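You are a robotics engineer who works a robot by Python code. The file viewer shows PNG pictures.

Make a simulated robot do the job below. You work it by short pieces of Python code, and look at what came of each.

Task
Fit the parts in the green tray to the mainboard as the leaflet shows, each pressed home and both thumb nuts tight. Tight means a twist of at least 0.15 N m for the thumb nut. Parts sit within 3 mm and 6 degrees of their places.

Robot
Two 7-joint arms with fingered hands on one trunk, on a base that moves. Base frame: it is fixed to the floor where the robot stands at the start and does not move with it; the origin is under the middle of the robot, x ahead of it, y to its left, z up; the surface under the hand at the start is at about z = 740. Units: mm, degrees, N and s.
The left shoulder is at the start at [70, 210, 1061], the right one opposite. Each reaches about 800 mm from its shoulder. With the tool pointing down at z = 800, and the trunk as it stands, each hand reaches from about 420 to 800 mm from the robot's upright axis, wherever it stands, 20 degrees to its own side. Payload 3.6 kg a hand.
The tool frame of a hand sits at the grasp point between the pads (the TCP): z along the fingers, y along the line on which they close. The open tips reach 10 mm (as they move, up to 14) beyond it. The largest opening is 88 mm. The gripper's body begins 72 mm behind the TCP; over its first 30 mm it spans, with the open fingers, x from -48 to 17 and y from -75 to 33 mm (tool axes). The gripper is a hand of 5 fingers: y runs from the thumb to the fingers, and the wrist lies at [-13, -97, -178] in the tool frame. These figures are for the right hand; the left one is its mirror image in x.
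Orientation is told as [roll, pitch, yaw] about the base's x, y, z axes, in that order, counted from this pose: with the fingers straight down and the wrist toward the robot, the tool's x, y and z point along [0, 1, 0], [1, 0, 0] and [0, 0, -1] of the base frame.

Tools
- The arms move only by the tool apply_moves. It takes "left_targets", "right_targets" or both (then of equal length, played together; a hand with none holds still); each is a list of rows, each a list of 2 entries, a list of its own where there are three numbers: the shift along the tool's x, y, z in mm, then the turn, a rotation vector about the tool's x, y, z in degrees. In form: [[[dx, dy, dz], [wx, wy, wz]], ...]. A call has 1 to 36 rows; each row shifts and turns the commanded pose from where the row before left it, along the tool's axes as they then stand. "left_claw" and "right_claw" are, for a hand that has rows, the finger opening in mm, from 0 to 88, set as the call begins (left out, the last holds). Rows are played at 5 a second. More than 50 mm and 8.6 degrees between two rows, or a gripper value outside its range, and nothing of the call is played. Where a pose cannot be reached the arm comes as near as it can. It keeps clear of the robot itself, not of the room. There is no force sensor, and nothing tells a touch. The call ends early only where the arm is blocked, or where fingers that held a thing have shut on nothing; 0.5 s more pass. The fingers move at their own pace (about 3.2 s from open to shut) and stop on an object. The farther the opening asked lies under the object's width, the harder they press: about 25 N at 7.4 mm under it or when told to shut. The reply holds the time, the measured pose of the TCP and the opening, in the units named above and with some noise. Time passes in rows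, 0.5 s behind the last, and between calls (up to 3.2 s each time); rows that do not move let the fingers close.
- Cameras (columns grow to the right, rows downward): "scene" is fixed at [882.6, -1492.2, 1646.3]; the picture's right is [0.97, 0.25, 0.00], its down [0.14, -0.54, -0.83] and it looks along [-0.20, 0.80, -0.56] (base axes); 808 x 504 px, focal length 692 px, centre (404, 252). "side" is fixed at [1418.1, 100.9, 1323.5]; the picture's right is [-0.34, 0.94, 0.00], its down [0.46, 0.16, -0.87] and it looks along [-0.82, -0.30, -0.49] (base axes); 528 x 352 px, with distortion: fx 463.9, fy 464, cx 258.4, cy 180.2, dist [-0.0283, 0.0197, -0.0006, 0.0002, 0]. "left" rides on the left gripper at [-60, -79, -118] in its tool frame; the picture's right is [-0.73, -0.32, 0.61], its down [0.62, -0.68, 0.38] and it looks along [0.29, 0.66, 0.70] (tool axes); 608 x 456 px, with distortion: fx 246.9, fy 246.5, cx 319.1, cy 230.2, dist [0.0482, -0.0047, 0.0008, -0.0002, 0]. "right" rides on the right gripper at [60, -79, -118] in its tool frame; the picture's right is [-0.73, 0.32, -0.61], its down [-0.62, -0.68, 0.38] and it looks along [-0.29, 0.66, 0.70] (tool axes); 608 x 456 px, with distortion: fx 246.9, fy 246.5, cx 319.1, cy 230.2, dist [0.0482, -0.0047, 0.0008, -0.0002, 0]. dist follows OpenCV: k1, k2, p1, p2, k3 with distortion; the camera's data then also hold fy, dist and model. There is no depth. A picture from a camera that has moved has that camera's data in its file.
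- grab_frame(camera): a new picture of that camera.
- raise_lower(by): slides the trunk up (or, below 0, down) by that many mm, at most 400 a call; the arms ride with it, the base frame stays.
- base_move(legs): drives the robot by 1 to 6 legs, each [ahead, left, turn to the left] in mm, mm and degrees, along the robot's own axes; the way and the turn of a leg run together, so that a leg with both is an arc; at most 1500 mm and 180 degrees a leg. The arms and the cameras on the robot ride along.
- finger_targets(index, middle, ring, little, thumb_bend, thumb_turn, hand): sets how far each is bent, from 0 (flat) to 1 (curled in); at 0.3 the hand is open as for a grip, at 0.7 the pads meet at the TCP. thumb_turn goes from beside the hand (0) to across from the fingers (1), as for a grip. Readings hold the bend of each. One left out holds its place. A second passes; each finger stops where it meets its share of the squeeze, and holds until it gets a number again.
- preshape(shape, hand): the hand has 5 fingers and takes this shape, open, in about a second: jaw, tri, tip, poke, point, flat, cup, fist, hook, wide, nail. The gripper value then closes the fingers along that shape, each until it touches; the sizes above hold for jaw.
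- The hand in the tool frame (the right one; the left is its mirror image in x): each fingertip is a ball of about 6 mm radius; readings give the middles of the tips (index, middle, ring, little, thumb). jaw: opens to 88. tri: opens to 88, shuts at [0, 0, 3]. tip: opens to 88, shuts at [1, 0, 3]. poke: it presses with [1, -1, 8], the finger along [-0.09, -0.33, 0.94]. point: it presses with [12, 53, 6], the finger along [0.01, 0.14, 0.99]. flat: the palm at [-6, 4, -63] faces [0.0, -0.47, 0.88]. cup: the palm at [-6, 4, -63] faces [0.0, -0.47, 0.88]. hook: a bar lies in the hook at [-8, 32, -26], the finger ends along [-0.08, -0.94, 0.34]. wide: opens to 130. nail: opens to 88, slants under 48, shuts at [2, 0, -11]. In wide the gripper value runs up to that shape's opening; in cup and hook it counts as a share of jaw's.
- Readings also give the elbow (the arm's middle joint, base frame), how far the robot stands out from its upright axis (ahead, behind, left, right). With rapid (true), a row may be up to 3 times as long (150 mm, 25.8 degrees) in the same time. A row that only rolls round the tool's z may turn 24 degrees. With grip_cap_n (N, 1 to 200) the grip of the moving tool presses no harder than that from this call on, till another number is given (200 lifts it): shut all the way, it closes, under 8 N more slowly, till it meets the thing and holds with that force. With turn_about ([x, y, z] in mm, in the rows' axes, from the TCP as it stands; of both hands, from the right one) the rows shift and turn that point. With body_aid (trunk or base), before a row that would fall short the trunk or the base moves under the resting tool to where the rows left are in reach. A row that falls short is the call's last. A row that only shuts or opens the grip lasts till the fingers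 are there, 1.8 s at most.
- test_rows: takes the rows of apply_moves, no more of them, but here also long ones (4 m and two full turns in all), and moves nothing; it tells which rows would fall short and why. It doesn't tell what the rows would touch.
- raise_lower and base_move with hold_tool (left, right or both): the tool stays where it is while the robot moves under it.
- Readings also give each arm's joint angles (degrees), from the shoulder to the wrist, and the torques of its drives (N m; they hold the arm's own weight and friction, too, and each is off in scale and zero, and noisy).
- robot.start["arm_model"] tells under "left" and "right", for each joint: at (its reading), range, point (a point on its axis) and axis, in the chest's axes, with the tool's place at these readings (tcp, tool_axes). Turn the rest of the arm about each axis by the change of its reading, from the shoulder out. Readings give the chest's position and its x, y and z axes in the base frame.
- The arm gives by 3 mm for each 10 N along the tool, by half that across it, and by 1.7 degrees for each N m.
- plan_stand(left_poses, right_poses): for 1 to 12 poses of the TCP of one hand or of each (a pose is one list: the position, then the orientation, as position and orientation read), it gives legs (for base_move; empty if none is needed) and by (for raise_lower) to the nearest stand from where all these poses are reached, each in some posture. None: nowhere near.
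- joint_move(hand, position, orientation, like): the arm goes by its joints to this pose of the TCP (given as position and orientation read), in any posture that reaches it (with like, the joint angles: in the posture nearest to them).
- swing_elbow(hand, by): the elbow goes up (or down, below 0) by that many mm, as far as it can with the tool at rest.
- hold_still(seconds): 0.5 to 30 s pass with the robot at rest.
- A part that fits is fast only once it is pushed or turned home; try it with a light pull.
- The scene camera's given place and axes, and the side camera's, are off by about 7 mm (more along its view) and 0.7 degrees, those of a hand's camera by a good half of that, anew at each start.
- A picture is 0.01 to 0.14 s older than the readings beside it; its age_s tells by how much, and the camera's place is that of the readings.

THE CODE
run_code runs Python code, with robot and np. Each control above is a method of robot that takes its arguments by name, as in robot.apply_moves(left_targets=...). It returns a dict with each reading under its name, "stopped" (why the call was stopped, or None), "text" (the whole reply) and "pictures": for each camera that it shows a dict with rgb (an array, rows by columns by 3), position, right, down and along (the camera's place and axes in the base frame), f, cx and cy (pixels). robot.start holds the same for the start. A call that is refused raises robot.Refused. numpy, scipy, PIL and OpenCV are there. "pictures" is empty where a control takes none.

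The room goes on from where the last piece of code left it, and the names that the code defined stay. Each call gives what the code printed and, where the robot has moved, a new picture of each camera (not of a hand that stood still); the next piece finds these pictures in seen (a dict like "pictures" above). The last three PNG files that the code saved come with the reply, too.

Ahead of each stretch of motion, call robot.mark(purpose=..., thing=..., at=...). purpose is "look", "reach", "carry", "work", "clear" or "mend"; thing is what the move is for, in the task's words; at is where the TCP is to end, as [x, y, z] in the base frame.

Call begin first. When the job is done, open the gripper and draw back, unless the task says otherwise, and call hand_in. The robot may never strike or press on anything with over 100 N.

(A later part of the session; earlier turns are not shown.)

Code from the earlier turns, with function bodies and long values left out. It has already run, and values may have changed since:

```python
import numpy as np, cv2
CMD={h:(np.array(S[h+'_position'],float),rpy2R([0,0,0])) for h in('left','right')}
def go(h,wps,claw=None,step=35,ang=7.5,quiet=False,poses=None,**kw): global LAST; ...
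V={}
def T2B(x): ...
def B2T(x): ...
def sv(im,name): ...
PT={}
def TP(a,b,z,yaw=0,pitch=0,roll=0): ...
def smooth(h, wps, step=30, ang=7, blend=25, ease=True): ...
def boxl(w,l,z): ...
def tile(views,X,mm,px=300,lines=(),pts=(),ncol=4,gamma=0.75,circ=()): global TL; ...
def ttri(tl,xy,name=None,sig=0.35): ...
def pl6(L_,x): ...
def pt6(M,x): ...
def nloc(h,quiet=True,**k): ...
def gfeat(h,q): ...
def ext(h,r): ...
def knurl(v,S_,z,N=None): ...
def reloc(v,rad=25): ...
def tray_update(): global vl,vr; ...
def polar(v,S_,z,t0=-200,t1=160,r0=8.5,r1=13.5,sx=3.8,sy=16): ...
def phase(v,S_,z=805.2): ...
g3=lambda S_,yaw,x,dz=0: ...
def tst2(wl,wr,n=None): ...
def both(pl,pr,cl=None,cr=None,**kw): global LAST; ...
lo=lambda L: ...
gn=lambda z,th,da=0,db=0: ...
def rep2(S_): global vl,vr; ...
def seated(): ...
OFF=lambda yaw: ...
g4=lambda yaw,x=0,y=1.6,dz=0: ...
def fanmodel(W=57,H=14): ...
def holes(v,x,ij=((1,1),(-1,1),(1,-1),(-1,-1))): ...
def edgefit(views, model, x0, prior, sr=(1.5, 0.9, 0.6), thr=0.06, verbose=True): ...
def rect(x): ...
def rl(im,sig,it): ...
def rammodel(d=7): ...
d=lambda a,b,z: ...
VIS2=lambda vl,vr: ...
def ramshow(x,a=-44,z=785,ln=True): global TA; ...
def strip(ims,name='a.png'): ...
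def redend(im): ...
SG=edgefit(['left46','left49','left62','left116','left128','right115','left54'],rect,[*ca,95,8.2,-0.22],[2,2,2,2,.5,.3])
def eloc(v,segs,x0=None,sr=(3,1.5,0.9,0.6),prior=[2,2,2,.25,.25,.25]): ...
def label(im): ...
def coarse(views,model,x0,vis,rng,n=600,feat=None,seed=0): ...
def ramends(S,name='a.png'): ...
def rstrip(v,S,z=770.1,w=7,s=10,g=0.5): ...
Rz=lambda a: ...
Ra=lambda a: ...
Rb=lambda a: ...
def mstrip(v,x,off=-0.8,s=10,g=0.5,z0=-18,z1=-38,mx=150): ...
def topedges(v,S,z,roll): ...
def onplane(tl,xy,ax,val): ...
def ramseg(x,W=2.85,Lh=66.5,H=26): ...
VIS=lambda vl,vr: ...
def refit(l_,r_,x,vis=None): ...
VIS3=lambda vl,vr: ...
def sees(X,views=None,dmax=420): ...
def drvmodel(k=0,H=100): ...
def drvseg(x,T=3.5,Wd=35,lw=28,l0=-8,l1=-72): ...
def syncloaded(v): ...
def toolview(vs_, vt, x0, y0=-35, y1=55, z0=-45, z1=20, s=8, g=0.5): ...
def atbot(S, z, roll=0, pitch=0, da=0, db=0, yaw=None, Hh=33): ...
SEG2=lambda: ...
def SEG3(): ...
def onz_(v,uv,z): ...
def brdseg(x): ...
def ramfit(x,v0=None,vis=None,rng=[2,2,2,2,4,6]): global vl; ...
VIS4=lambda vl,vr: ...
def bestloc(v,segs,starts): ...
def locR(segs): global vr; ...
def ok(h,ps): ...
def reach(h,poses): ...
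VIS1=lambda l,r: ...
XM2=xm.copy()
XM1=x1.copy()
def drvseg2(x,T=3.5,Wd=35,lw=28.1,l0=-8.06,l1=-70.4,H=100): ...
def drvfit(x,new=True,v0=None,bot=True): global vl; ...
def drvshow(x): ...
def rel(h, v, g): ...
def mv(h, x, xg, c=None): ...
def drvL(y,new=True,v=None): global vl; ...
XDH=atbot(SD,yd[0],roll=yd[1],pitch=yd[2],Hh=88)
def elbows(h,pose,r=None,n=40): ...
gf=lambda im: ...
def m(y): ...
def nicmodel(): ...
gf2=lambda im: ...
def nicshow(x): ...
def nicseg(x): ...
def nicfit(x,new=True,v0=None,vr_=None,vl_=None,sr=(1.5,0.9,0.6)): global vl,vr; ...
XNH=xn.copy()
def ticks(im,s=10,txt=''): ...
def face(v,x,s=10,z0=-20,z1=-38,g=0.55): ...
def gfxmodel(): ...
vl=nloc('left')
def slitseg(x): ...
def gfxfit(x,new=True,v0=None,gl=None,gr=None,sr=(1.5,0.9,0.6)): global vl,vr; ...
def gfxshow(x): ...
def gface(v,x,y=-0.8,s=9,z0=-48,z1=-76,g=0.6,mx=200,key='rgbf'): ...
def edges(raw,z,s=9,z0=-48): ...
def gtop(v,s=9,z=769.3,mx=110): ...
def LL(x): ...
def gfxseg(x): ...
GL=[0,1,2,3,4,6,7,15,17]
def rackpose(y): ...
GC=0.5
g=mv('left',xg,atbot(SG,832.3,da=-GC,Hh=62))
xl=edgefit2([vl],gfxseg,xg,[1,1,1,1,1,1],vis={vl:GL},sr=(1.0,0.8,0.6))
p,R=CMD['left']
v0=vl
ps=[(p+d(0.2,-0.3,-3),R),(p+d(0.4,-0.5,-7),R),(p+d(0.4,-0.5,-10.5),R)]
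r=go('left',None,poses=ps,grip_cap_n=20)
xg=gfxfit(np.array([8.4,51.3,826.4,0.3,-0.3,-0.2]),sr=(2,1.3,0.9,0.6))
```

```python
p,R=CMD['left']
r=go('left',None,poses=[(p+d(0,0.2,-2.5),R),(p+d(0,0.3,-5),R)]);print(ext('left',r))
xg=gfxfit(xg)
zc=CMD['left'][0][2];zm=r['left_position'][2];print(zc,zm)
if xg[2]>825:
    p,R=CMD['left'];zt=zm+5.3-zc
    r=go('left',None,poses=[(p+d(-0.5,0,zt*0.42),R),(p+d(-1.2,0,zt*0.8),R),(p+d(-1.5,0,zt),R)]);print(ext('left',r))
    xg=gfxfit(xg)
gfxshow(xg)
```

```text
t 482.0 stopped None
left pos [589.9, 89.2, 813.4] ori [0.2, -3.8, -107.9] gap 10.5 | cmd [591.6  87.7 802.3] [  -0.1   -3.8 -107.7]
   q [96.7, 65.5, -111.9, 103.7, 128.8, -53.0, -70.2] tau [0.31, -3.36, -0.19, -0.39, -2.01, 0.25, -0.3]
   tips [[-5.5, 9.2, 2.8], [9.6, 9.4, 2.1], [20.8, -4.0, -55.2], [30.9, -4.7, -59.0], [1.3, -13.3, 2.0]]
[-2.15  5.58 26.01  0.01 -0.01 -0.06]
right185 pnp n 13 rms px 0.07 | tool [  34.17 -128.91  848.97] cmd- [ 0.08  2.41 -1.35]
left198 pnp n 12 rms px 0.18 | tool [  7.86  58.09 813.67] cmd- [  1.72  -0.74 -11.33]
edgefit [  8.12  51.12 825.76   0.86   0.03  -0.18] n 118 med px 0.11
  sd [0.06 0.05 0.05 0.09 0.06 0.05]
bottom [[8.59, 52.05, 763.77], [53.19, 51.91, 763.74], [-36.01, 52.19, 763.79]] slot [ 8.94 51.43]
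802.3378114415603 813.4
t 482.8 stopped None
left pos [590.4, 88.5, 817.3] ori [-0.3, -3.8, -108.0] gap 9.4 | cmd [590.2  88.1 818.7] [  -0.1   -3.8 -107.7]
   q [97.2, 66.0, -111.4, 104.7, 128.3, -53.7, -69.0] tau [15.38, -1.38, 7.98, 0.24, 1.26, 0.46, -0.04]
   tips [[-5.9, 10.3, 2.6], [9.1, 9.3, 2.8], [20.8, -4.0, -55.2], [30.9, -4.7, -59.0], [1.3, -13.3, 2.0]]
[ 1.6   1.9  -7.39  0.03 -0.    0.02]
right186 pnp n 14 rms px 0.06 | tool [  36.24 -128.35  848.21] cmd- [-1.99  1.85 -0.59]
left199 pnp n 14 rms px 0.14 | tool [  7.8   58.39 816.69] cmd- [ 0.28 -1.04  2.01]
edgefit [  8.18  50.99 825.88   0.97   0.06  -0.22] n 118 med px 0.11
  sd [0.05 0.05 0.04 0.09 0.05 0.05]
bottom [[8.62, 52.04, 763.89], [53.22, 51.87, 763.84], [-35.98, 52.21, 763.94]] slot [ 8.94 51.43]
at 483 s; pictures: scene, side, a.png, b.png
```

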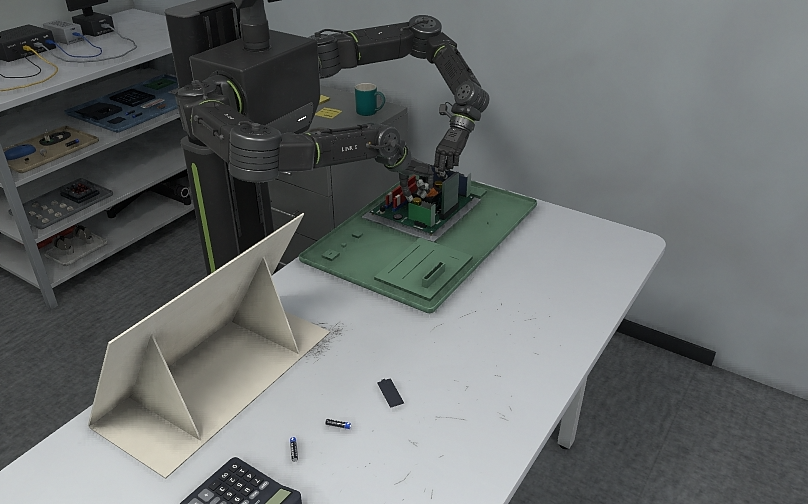

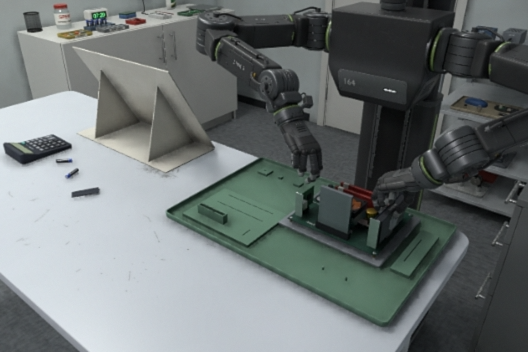

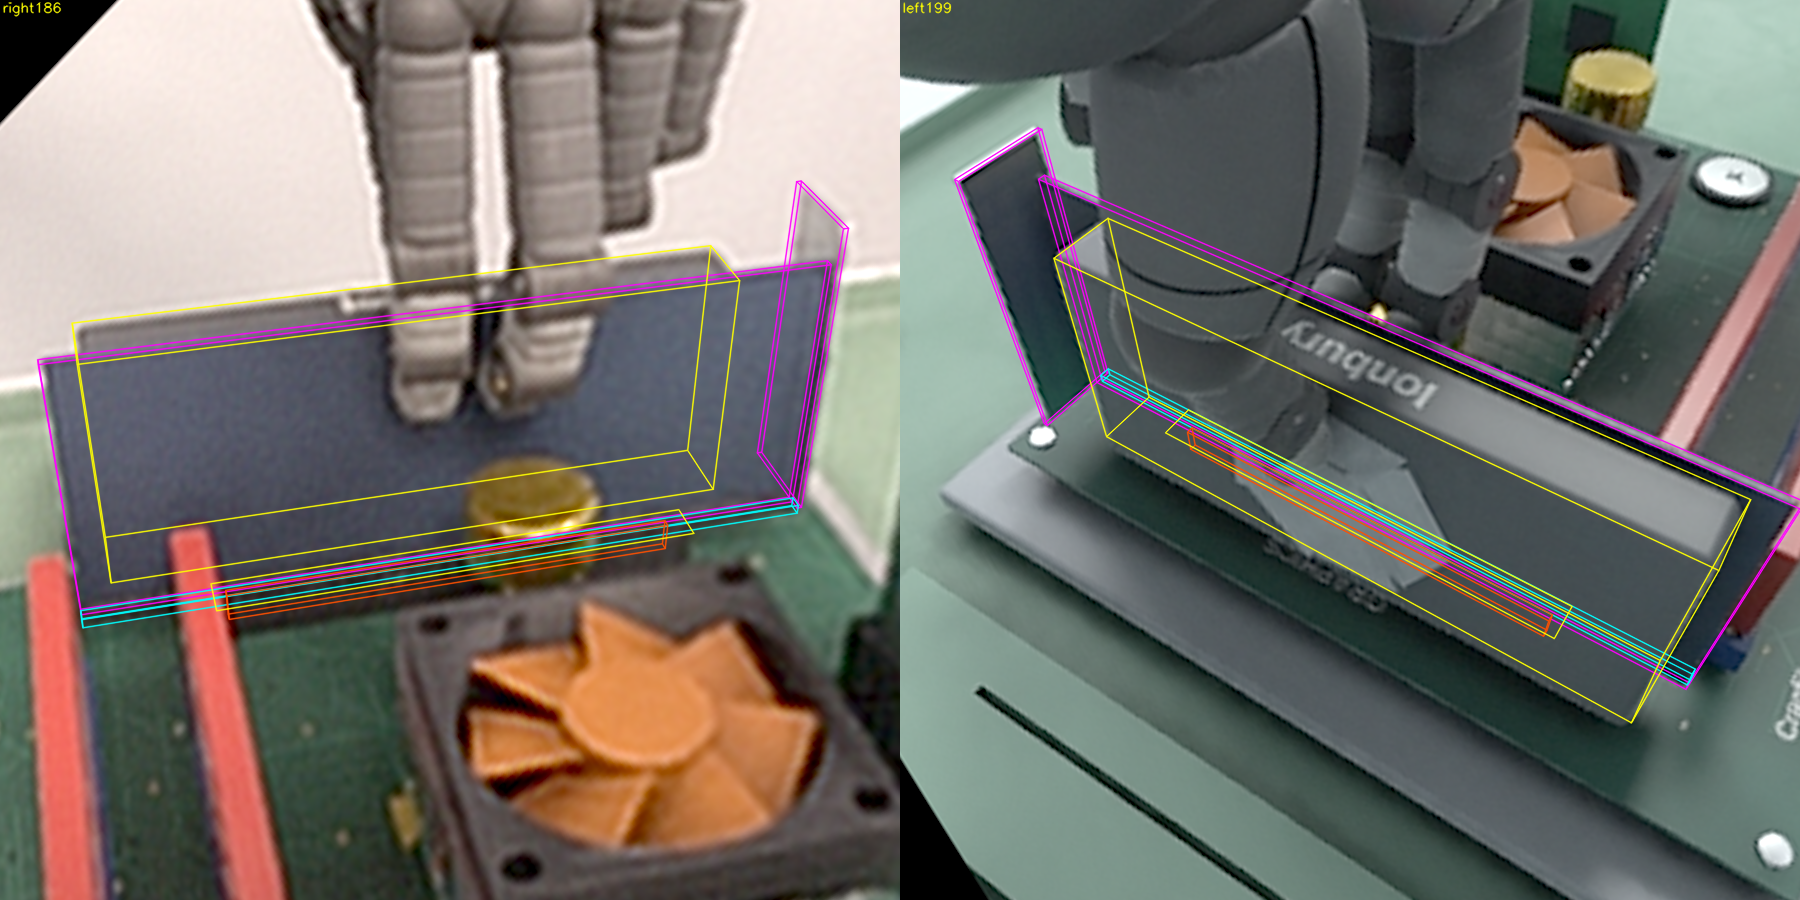

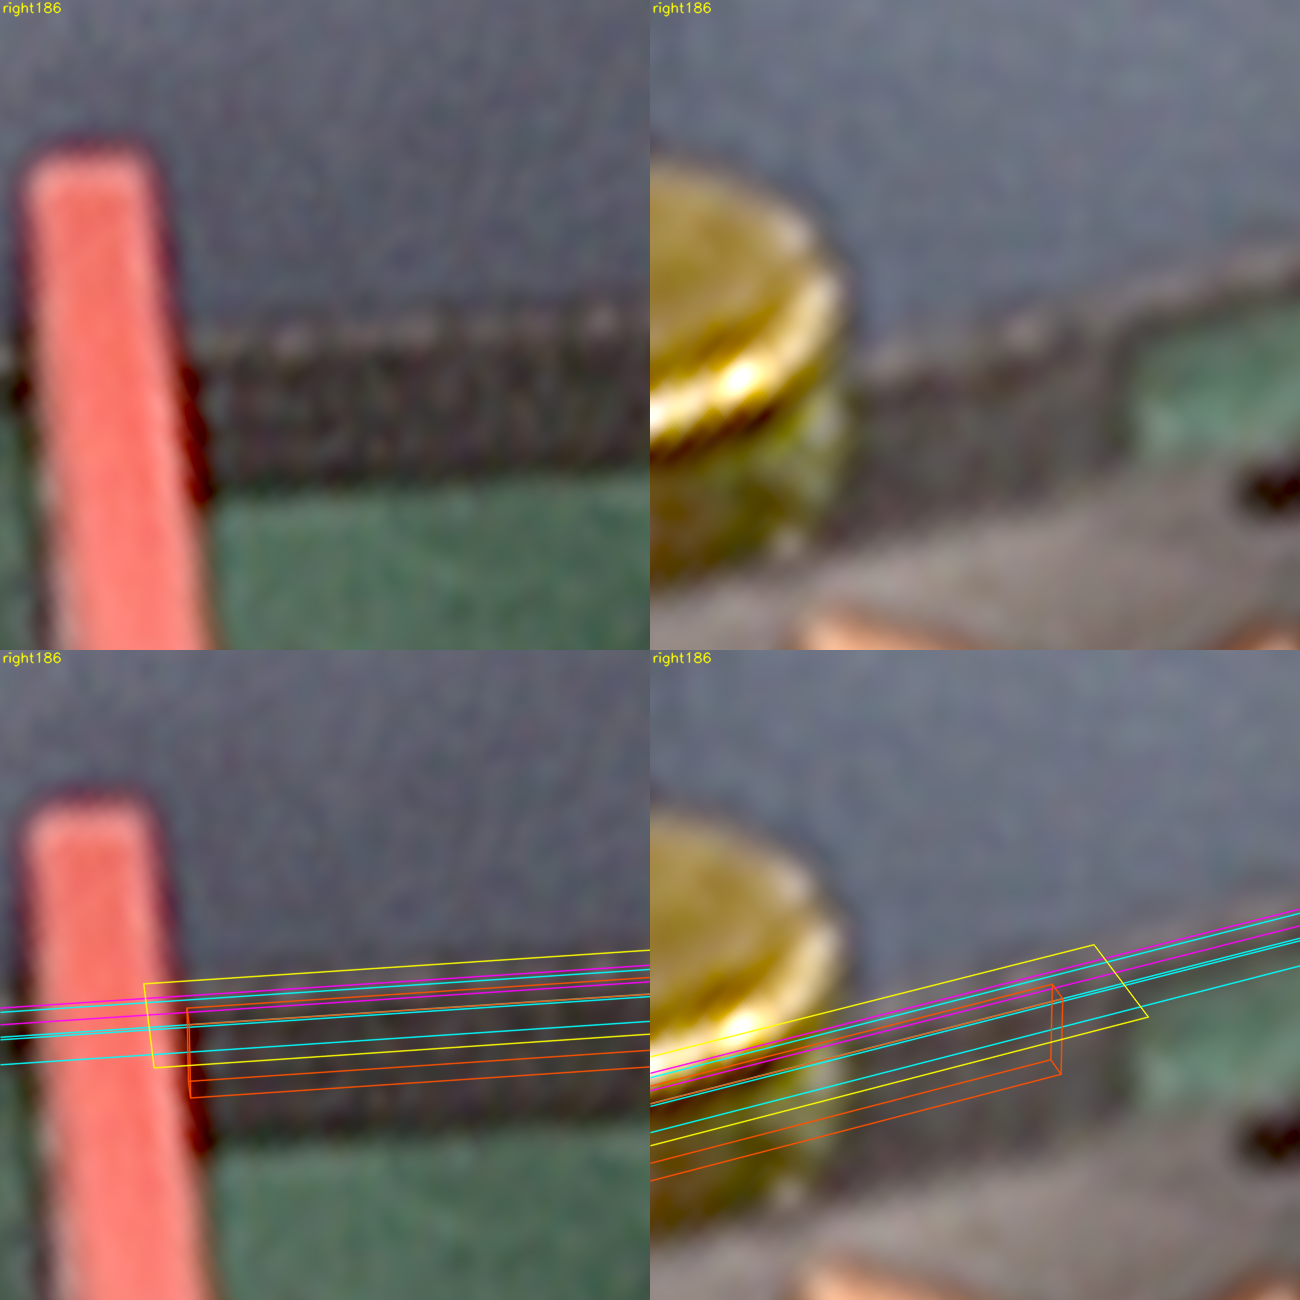

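```python
XGH=xg.copy()
p,R=CMD['left']
gL=TP(-5,105,905,-80,0,0)
robot.mark(purpose='clear',thing='graphics card',at=list(map(float,gL[0])))
up=[(p+d(0,0,-1),R),(p+d(0,0.3,1),R),(p+d(0,0.5,10),R),(p+d(0,1,26),R)]
C0=CMD['left'];CMD['left']=up[-1];ps=up+smooth('left',[(p+d(0,5,48),R),gL],step=22,blend=15,ease=False);CMD['left']=C0
ok('left',ps)
r=go('left',None,poses=ps,claw=45,grip_cap_n=200)
vr=nloc('right');vl=nloc('left')
lf=V['leaf']['rgbf'];sv(cv2.resize((255*(lf.clip(0,255)/np.percentile(lf,99.5)).clip(0,1)**0.8).astype(np.uint8),None,fx=2.8,fy=2.8,interpolation=cv2.INTER_CUBIC),'b.png')
L=pl6(gfxmodel()[:12],XGH)+pl6(nicmodel()[:12],XNH)+pl6(drvmodel(),XDH)+pl6(rammodel(0)[:6],XM1)+pl6(rammodel(0)[:6],XM2)
sv(tile([vr,vl],[0,-30,790],125,px=950,ncol=2,gamma=0.55,lines=L),'a.png')
```

```text
t 485.0 stopped None
left pos [593.7, 138.2, 905.1] ori [0.1, 0.1, -98.9] gap 44.4 | cmd [592.9 137.5 905. ] [  0.    0.  -98.5]
   q [111.6, 75.4, -109.8, 109.6, 124.3, -65.1, -53.9] tau [10.47, -4.68, 6.02, -0.43, 0.51, 0.25, -0.11]
   tips [[-7.3, 27.9, 3.0], [6.7, 28.8, 3.1], [21.6, -5.8, -46.2], [29.9, -5.1, -52.7], [0.5, -28.9, 1.7]]
right187 pnp n 16 rms px 0.07 | tool [  35.68 -128.44  848.45] cmd- [-1.43  1.93 -0.83]
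left200 pnp n 18 rms px 0.08 | tool [ -4.99 105.75 905.39] cmd- [-0.01 -0.75 -0.39]
at 485 s; pictures: scene, left, side, b.png, a.png
```

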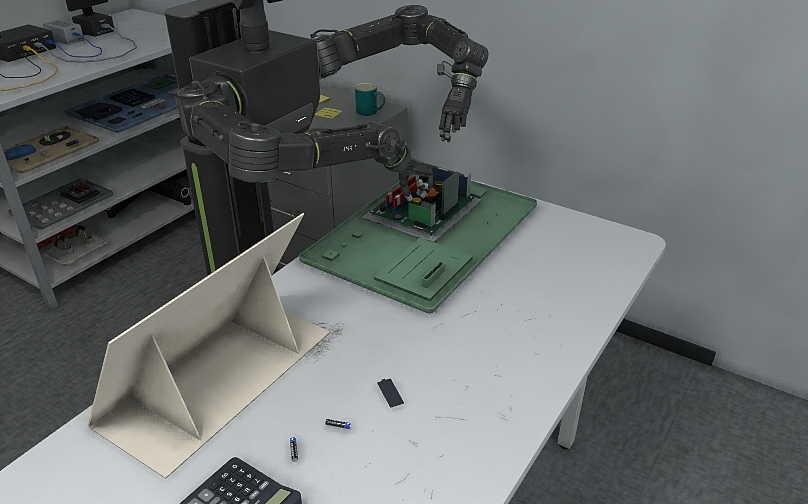

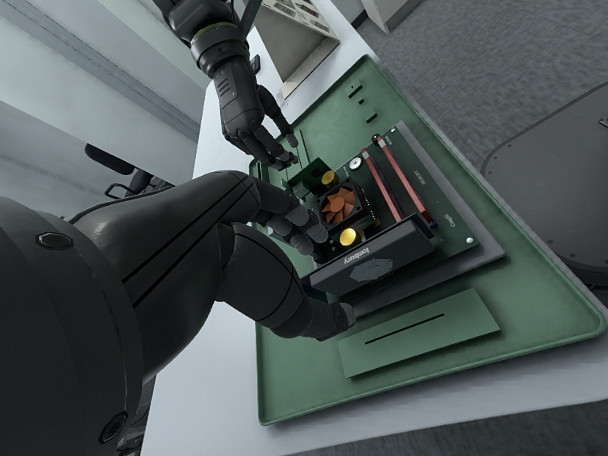

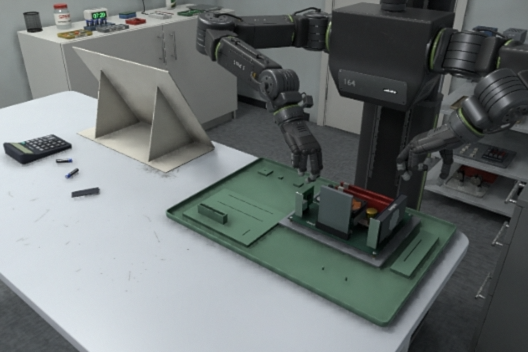

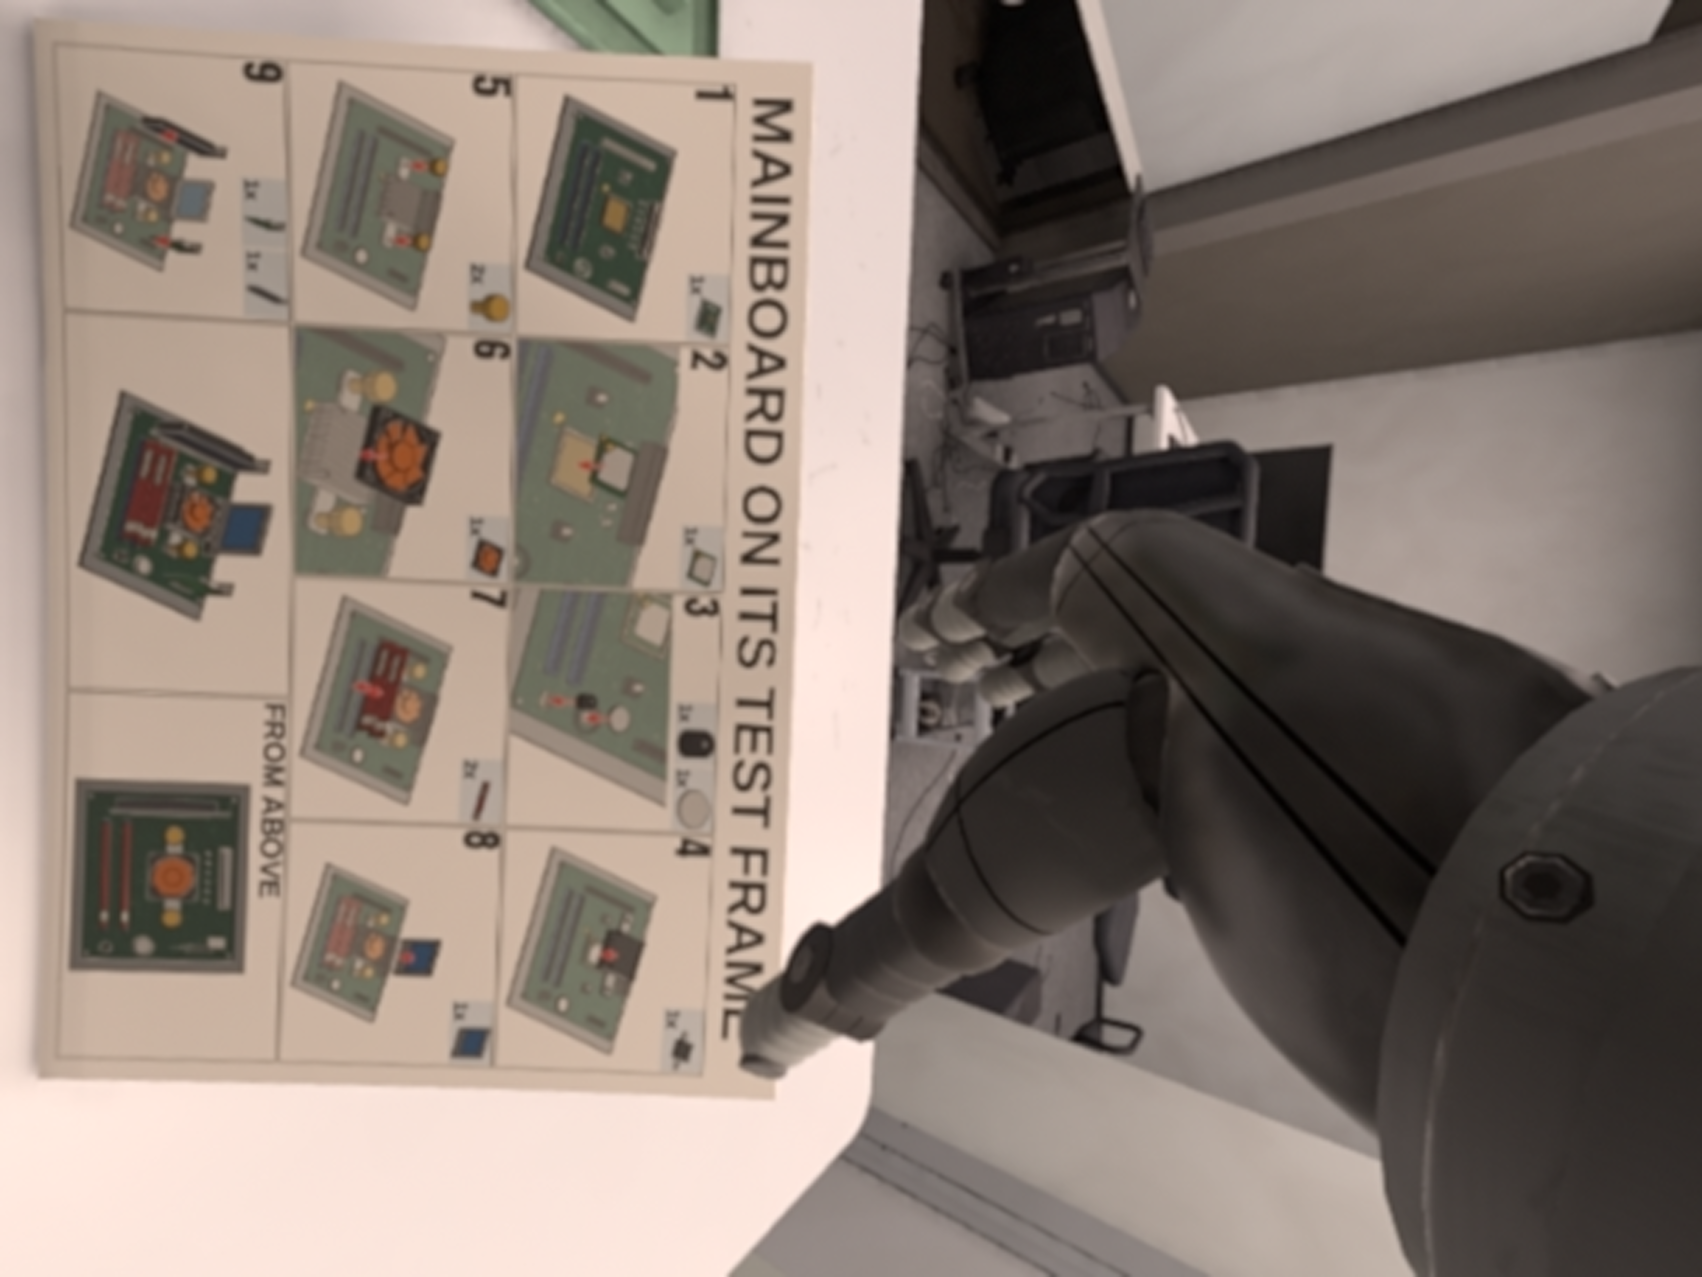

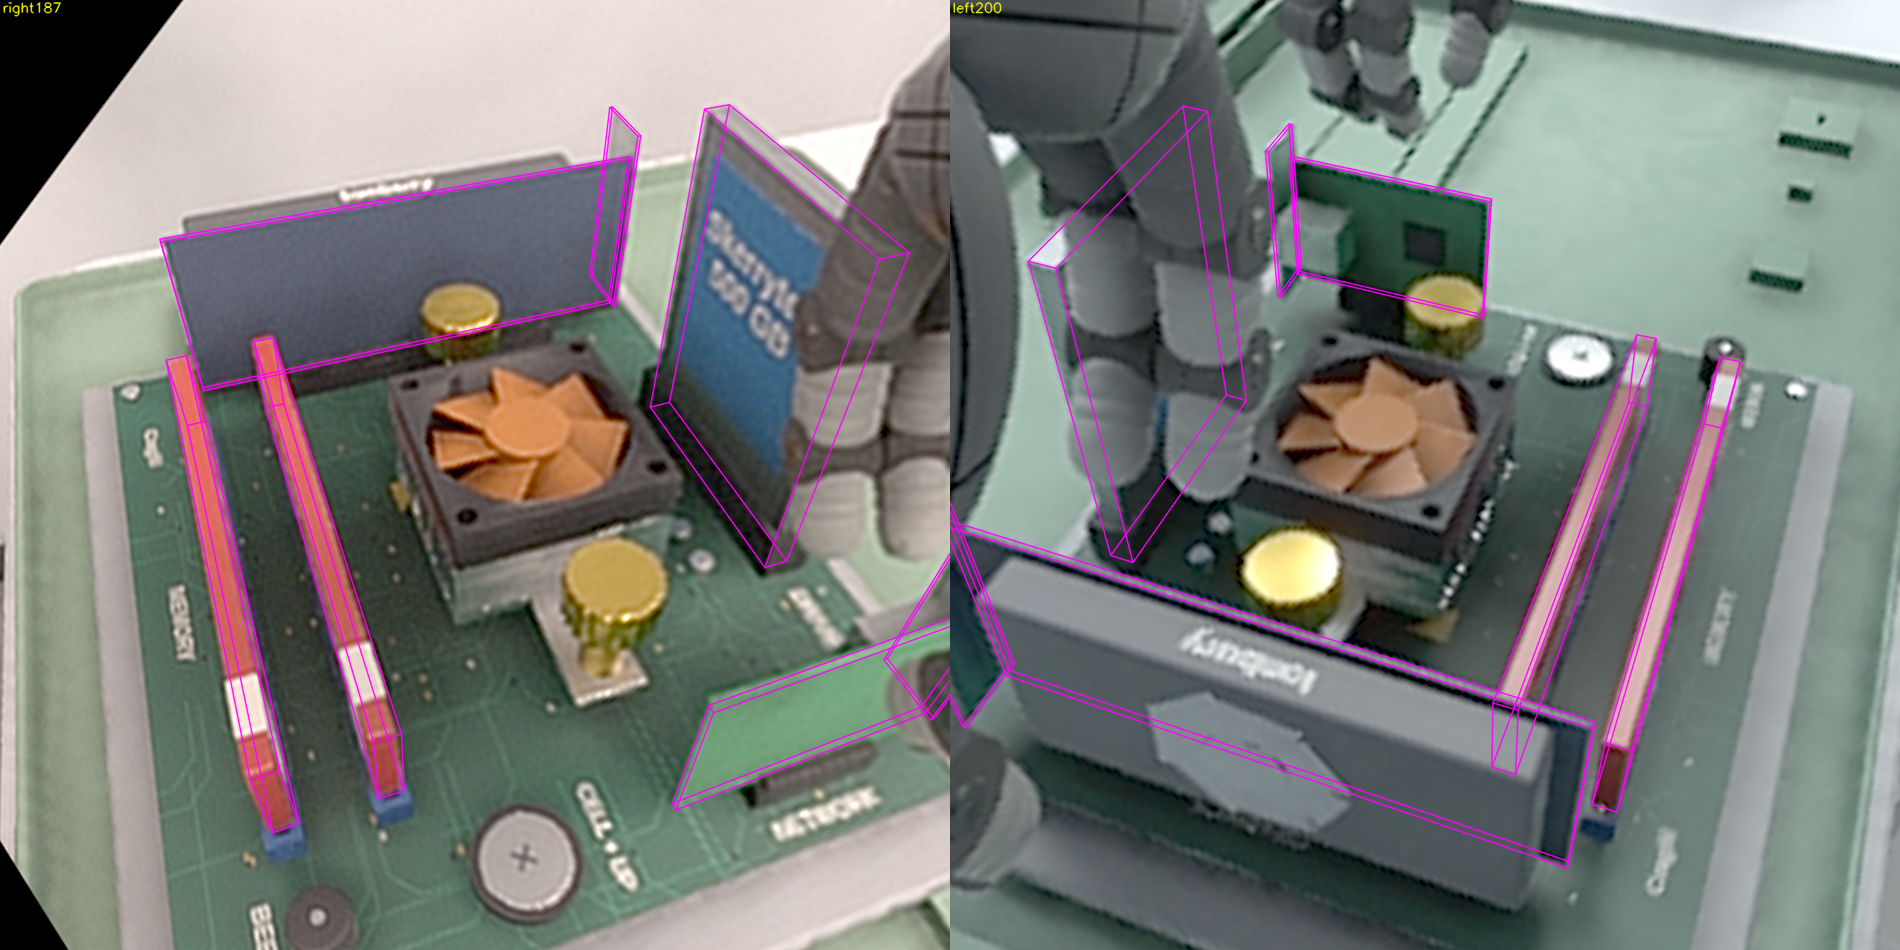

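```python
print({k:np.round(v,2).tolist() for k,v in PT.items() if any(s in k.lower() for s in('coin','cell','hold','buz','bz','ch'))})
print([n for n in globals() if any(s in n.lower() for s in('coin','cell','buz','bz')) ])
print(sees([-15,-112,766],dmax=230))
sv(tile([vr,'right176','right169','right24','left24','left111','left190','right112'],[-15,-112,766],24,px=470,ncol=4,gamma=0.55),'a.png')
```

```text
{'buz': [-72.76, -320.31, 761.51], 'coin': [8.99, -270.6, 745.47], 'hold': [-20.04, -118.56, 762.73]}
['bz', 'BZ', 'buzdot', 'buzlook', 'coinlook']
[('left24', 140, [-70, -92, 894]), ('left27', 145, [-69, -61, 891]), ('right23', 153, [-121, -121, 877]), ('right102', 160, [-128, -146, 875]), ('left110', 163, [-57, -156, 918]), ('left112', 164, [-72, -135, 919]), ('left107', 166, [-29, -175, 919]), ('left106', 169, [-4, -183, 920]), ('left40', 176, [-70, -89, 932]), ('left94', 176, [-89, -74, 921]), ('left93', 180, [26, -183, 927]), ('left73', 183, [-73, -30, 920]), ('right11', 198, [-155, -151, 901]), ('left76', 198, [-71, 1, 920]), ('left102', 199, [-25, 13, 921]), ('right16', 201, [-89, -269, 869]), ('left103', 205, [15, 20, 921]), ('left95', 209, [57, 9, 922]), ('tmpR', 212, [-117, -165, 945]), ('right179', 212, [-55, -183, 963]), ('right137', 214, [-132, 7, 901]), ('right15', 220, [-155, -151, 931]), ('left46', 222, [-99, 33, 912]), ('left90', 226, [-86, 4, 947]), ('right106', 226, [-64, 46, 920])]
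at 485 s; pictures: a.png
```

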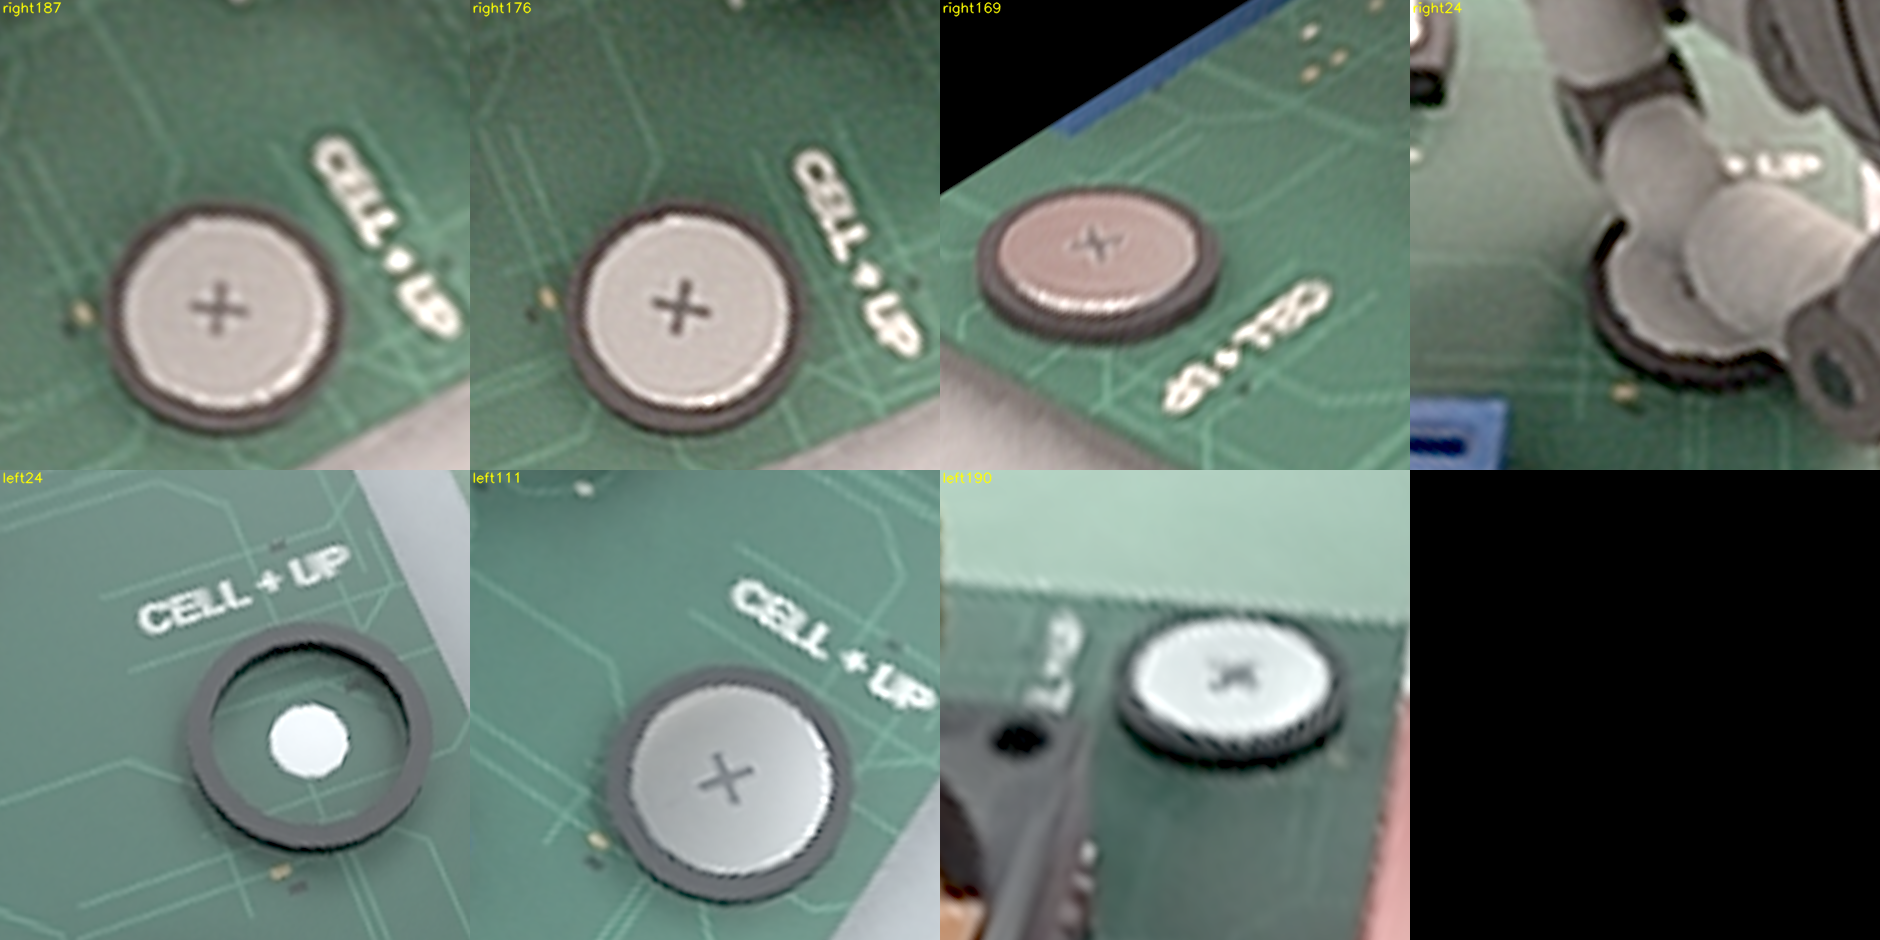

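```python
T1=TL
ttri(T1,[(219,308),(680,307),(1096,243),(726,778),(1233,675)])
im=tile([vr,'right176','right160','left190'],[-64,-120.4,774],18,px=470,ncol=4,gamma=0.5,pts=[T2B([-64,-120.4,780.5])]);
im2=tile([vr,vl,'right169','right158'],[13.2,-30.6,795],48,px=470,ncol=4,gamma=0.5,lines=[(T2B(boxl(57,57,804.4)+[13.2,-30.6,0]),0)])
sv(np.vstack([im,im2]),'a.png')
```

```text
None [ -20.27 -118.17  765.91] [[-0.0, 0.0], [0.2, -0.0], [0.1, 0.1], [-0.0, -0.0], [0.1, -0.1]]
at 485 s; pictures: a.png
```

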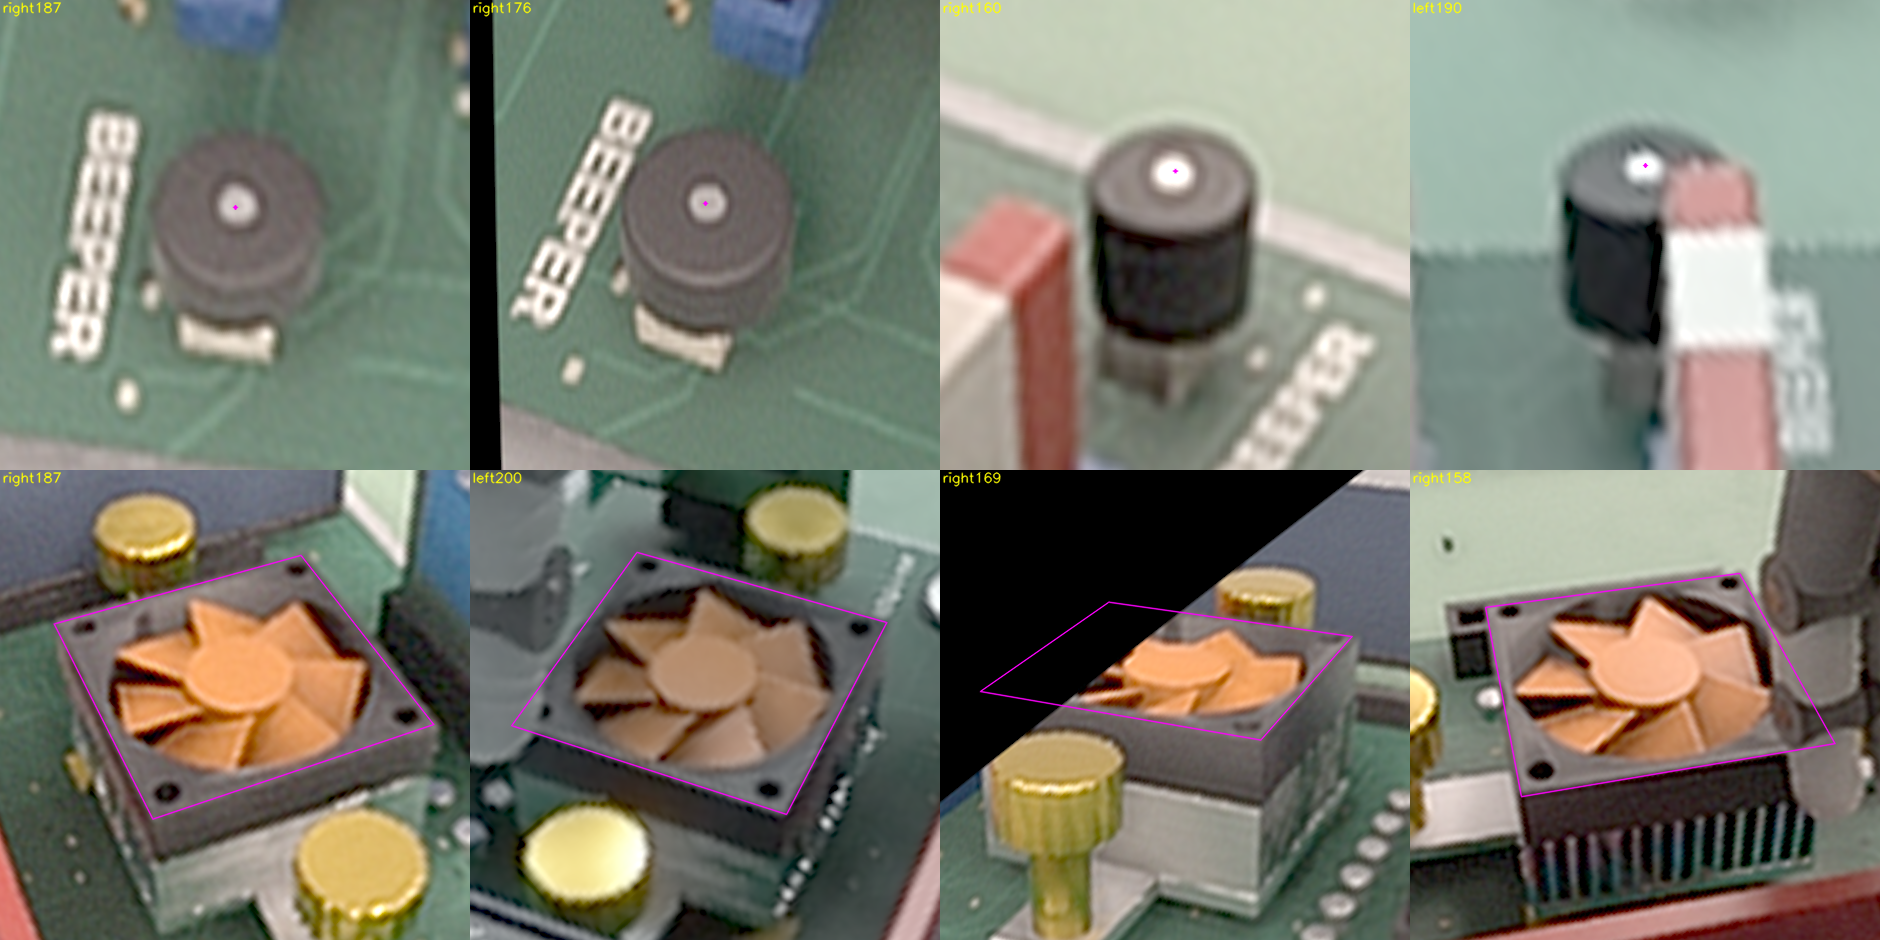

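```python
gR=TP(0,-155,920,55,0,0)
robot.mark(purpose='clear',thing='mainboard',at=list(map(float,gR[0])))
ps=smooth('right',[gR],step=22)
ok('right',ps)
r=go('right',None,poses=ps,claw=45,grip_cap_n=200);print(B2T(r['right_elbow']))
vr=nloc('right');vl=nloc('left')
sv(np.vstack([tile([vr,vl],[0,-30,790],130,px=750,ncol=2,gamma=0.55,lines=l) for l in ([],L)]),'a.png')
s0=V['scene0']['rgb'];s1=robot.grab_frame(camera='scene')['pictures']['scene']['rgb'];sv(np.hstack([s0,s1]),'b.png')
```

```text
t 486.7 stopped None
right pos [516.3, -111.9, 920.1] ori [0.1, -0.1, 36.7] gap 43.5 | cmd [ 515.1 -110.7  920. ] [ 0.   0.  36.5]
   q [105.7, 35.1, -99.6, 119.2, 80.4, -51.4, 35.3] tau [12.67, 0.91, 5.53, -0.62, -0.04, 0.41, -0.07]
   tips [[7.1, 28.1, 3.2], [-7.0, 28.8, 4.6], [-20.9, -6.3, -47.3], [-30.7, -6.4, -52.5], [0.0, -29.3, 2.3]]
[-112.38 -527.72 1128.9 ]
right188 pnp n 10 rms px 0.10 | tool [   1.06 -156.44  921.11] cmd- [-1.06  1.44 -1.11]
left201 pnp n 17 rms px 0.19 | tool [ -6.03 105.1  905.2 ] cmd- [ 1.03 -0.1  -0.2 ]
at 487 s; pictures: scene, right, side, a.png, b.png
```

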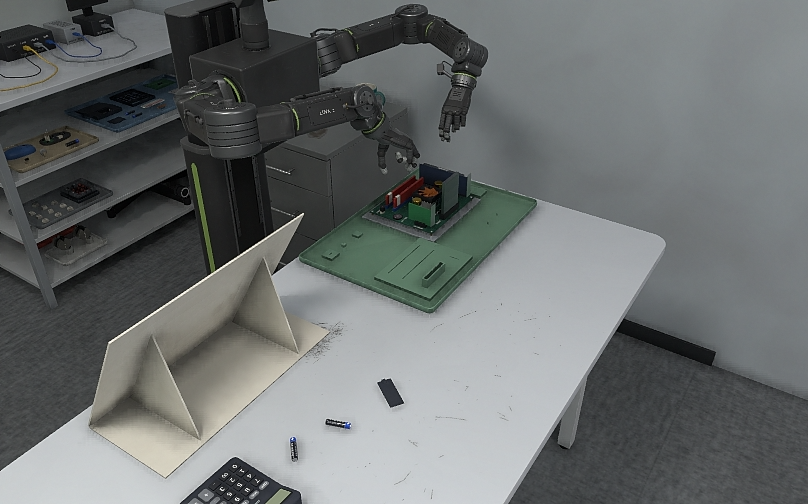

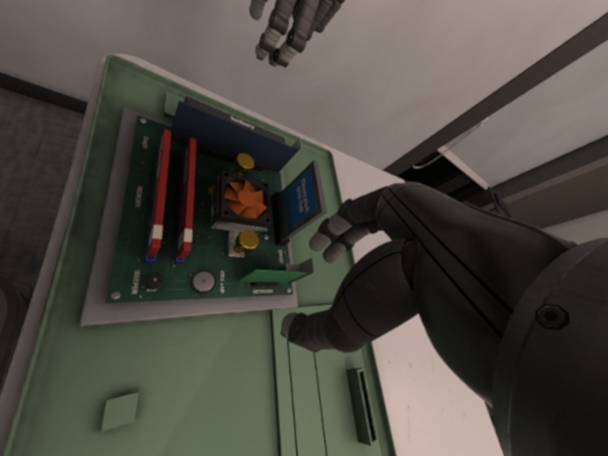

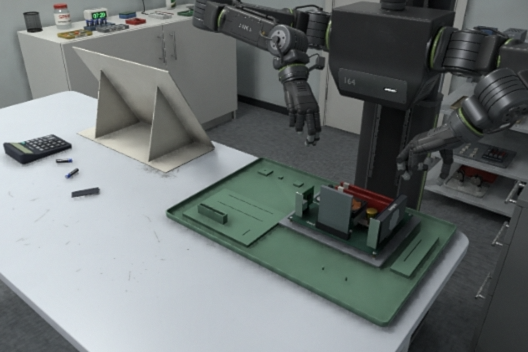

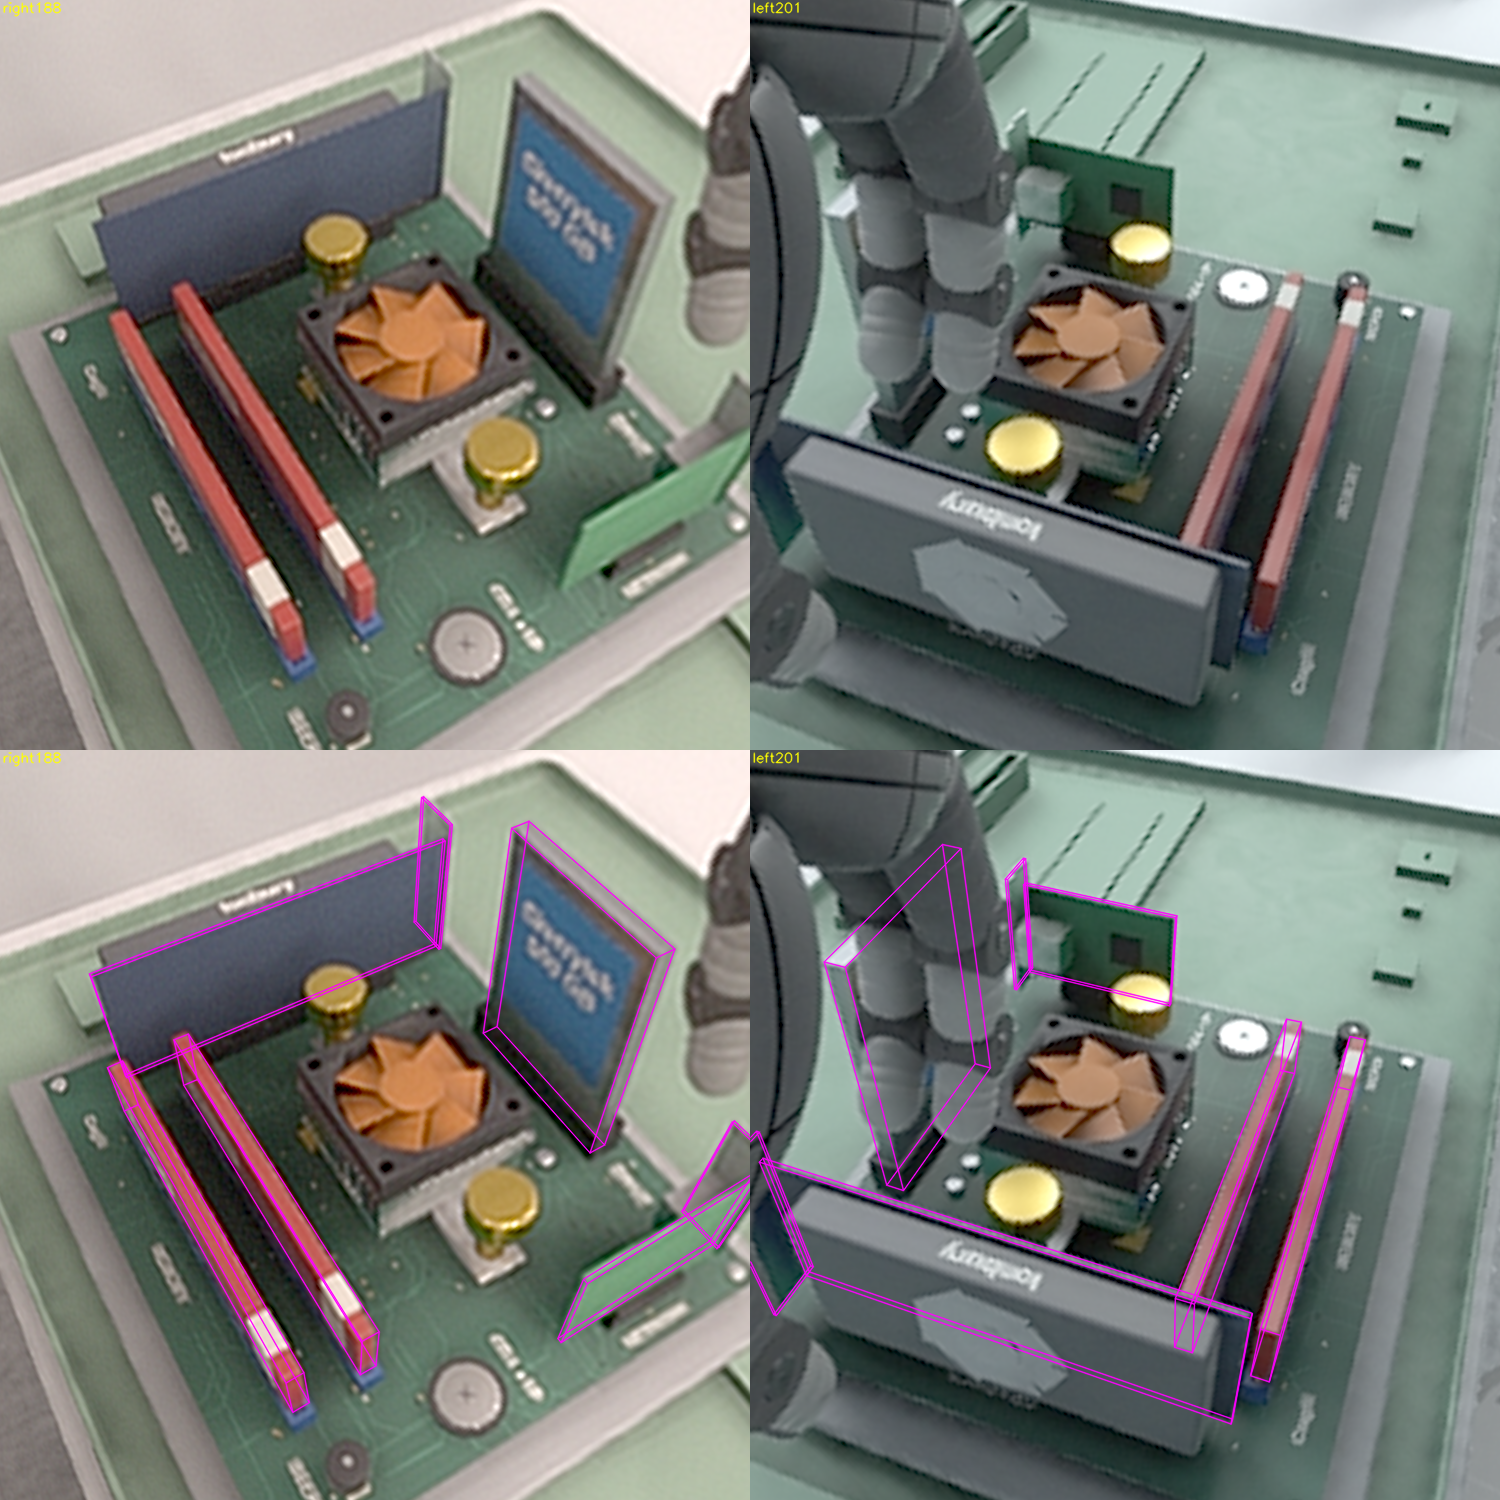

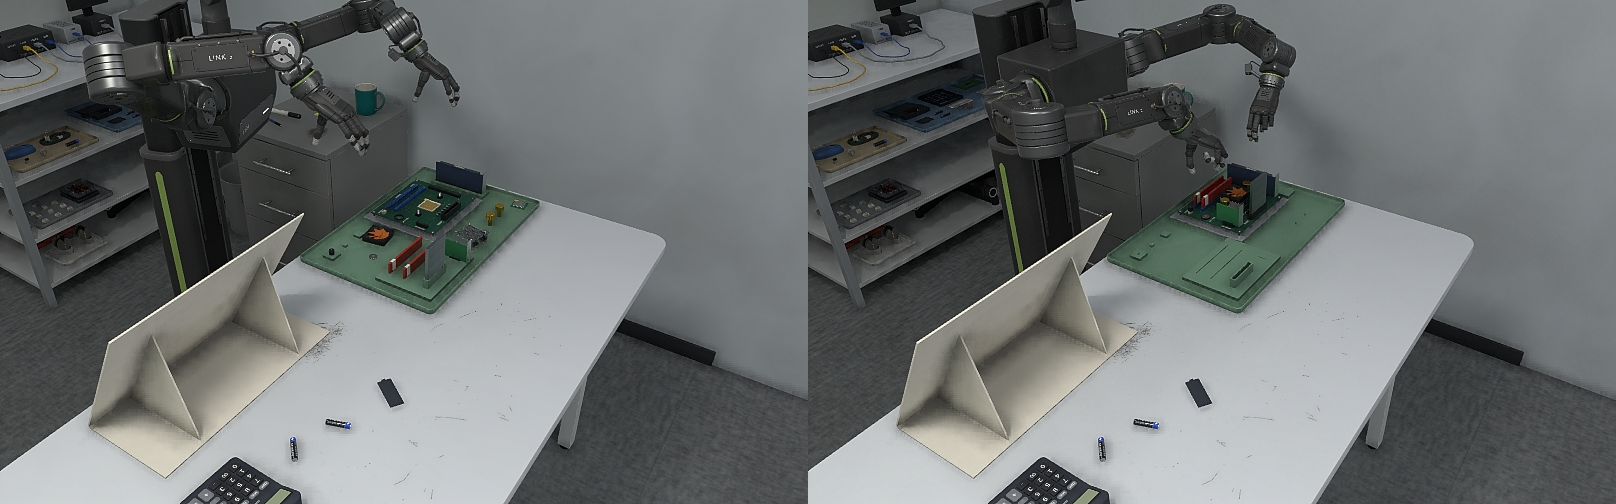

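Request:
hand_in()

```text
Handed in.
```

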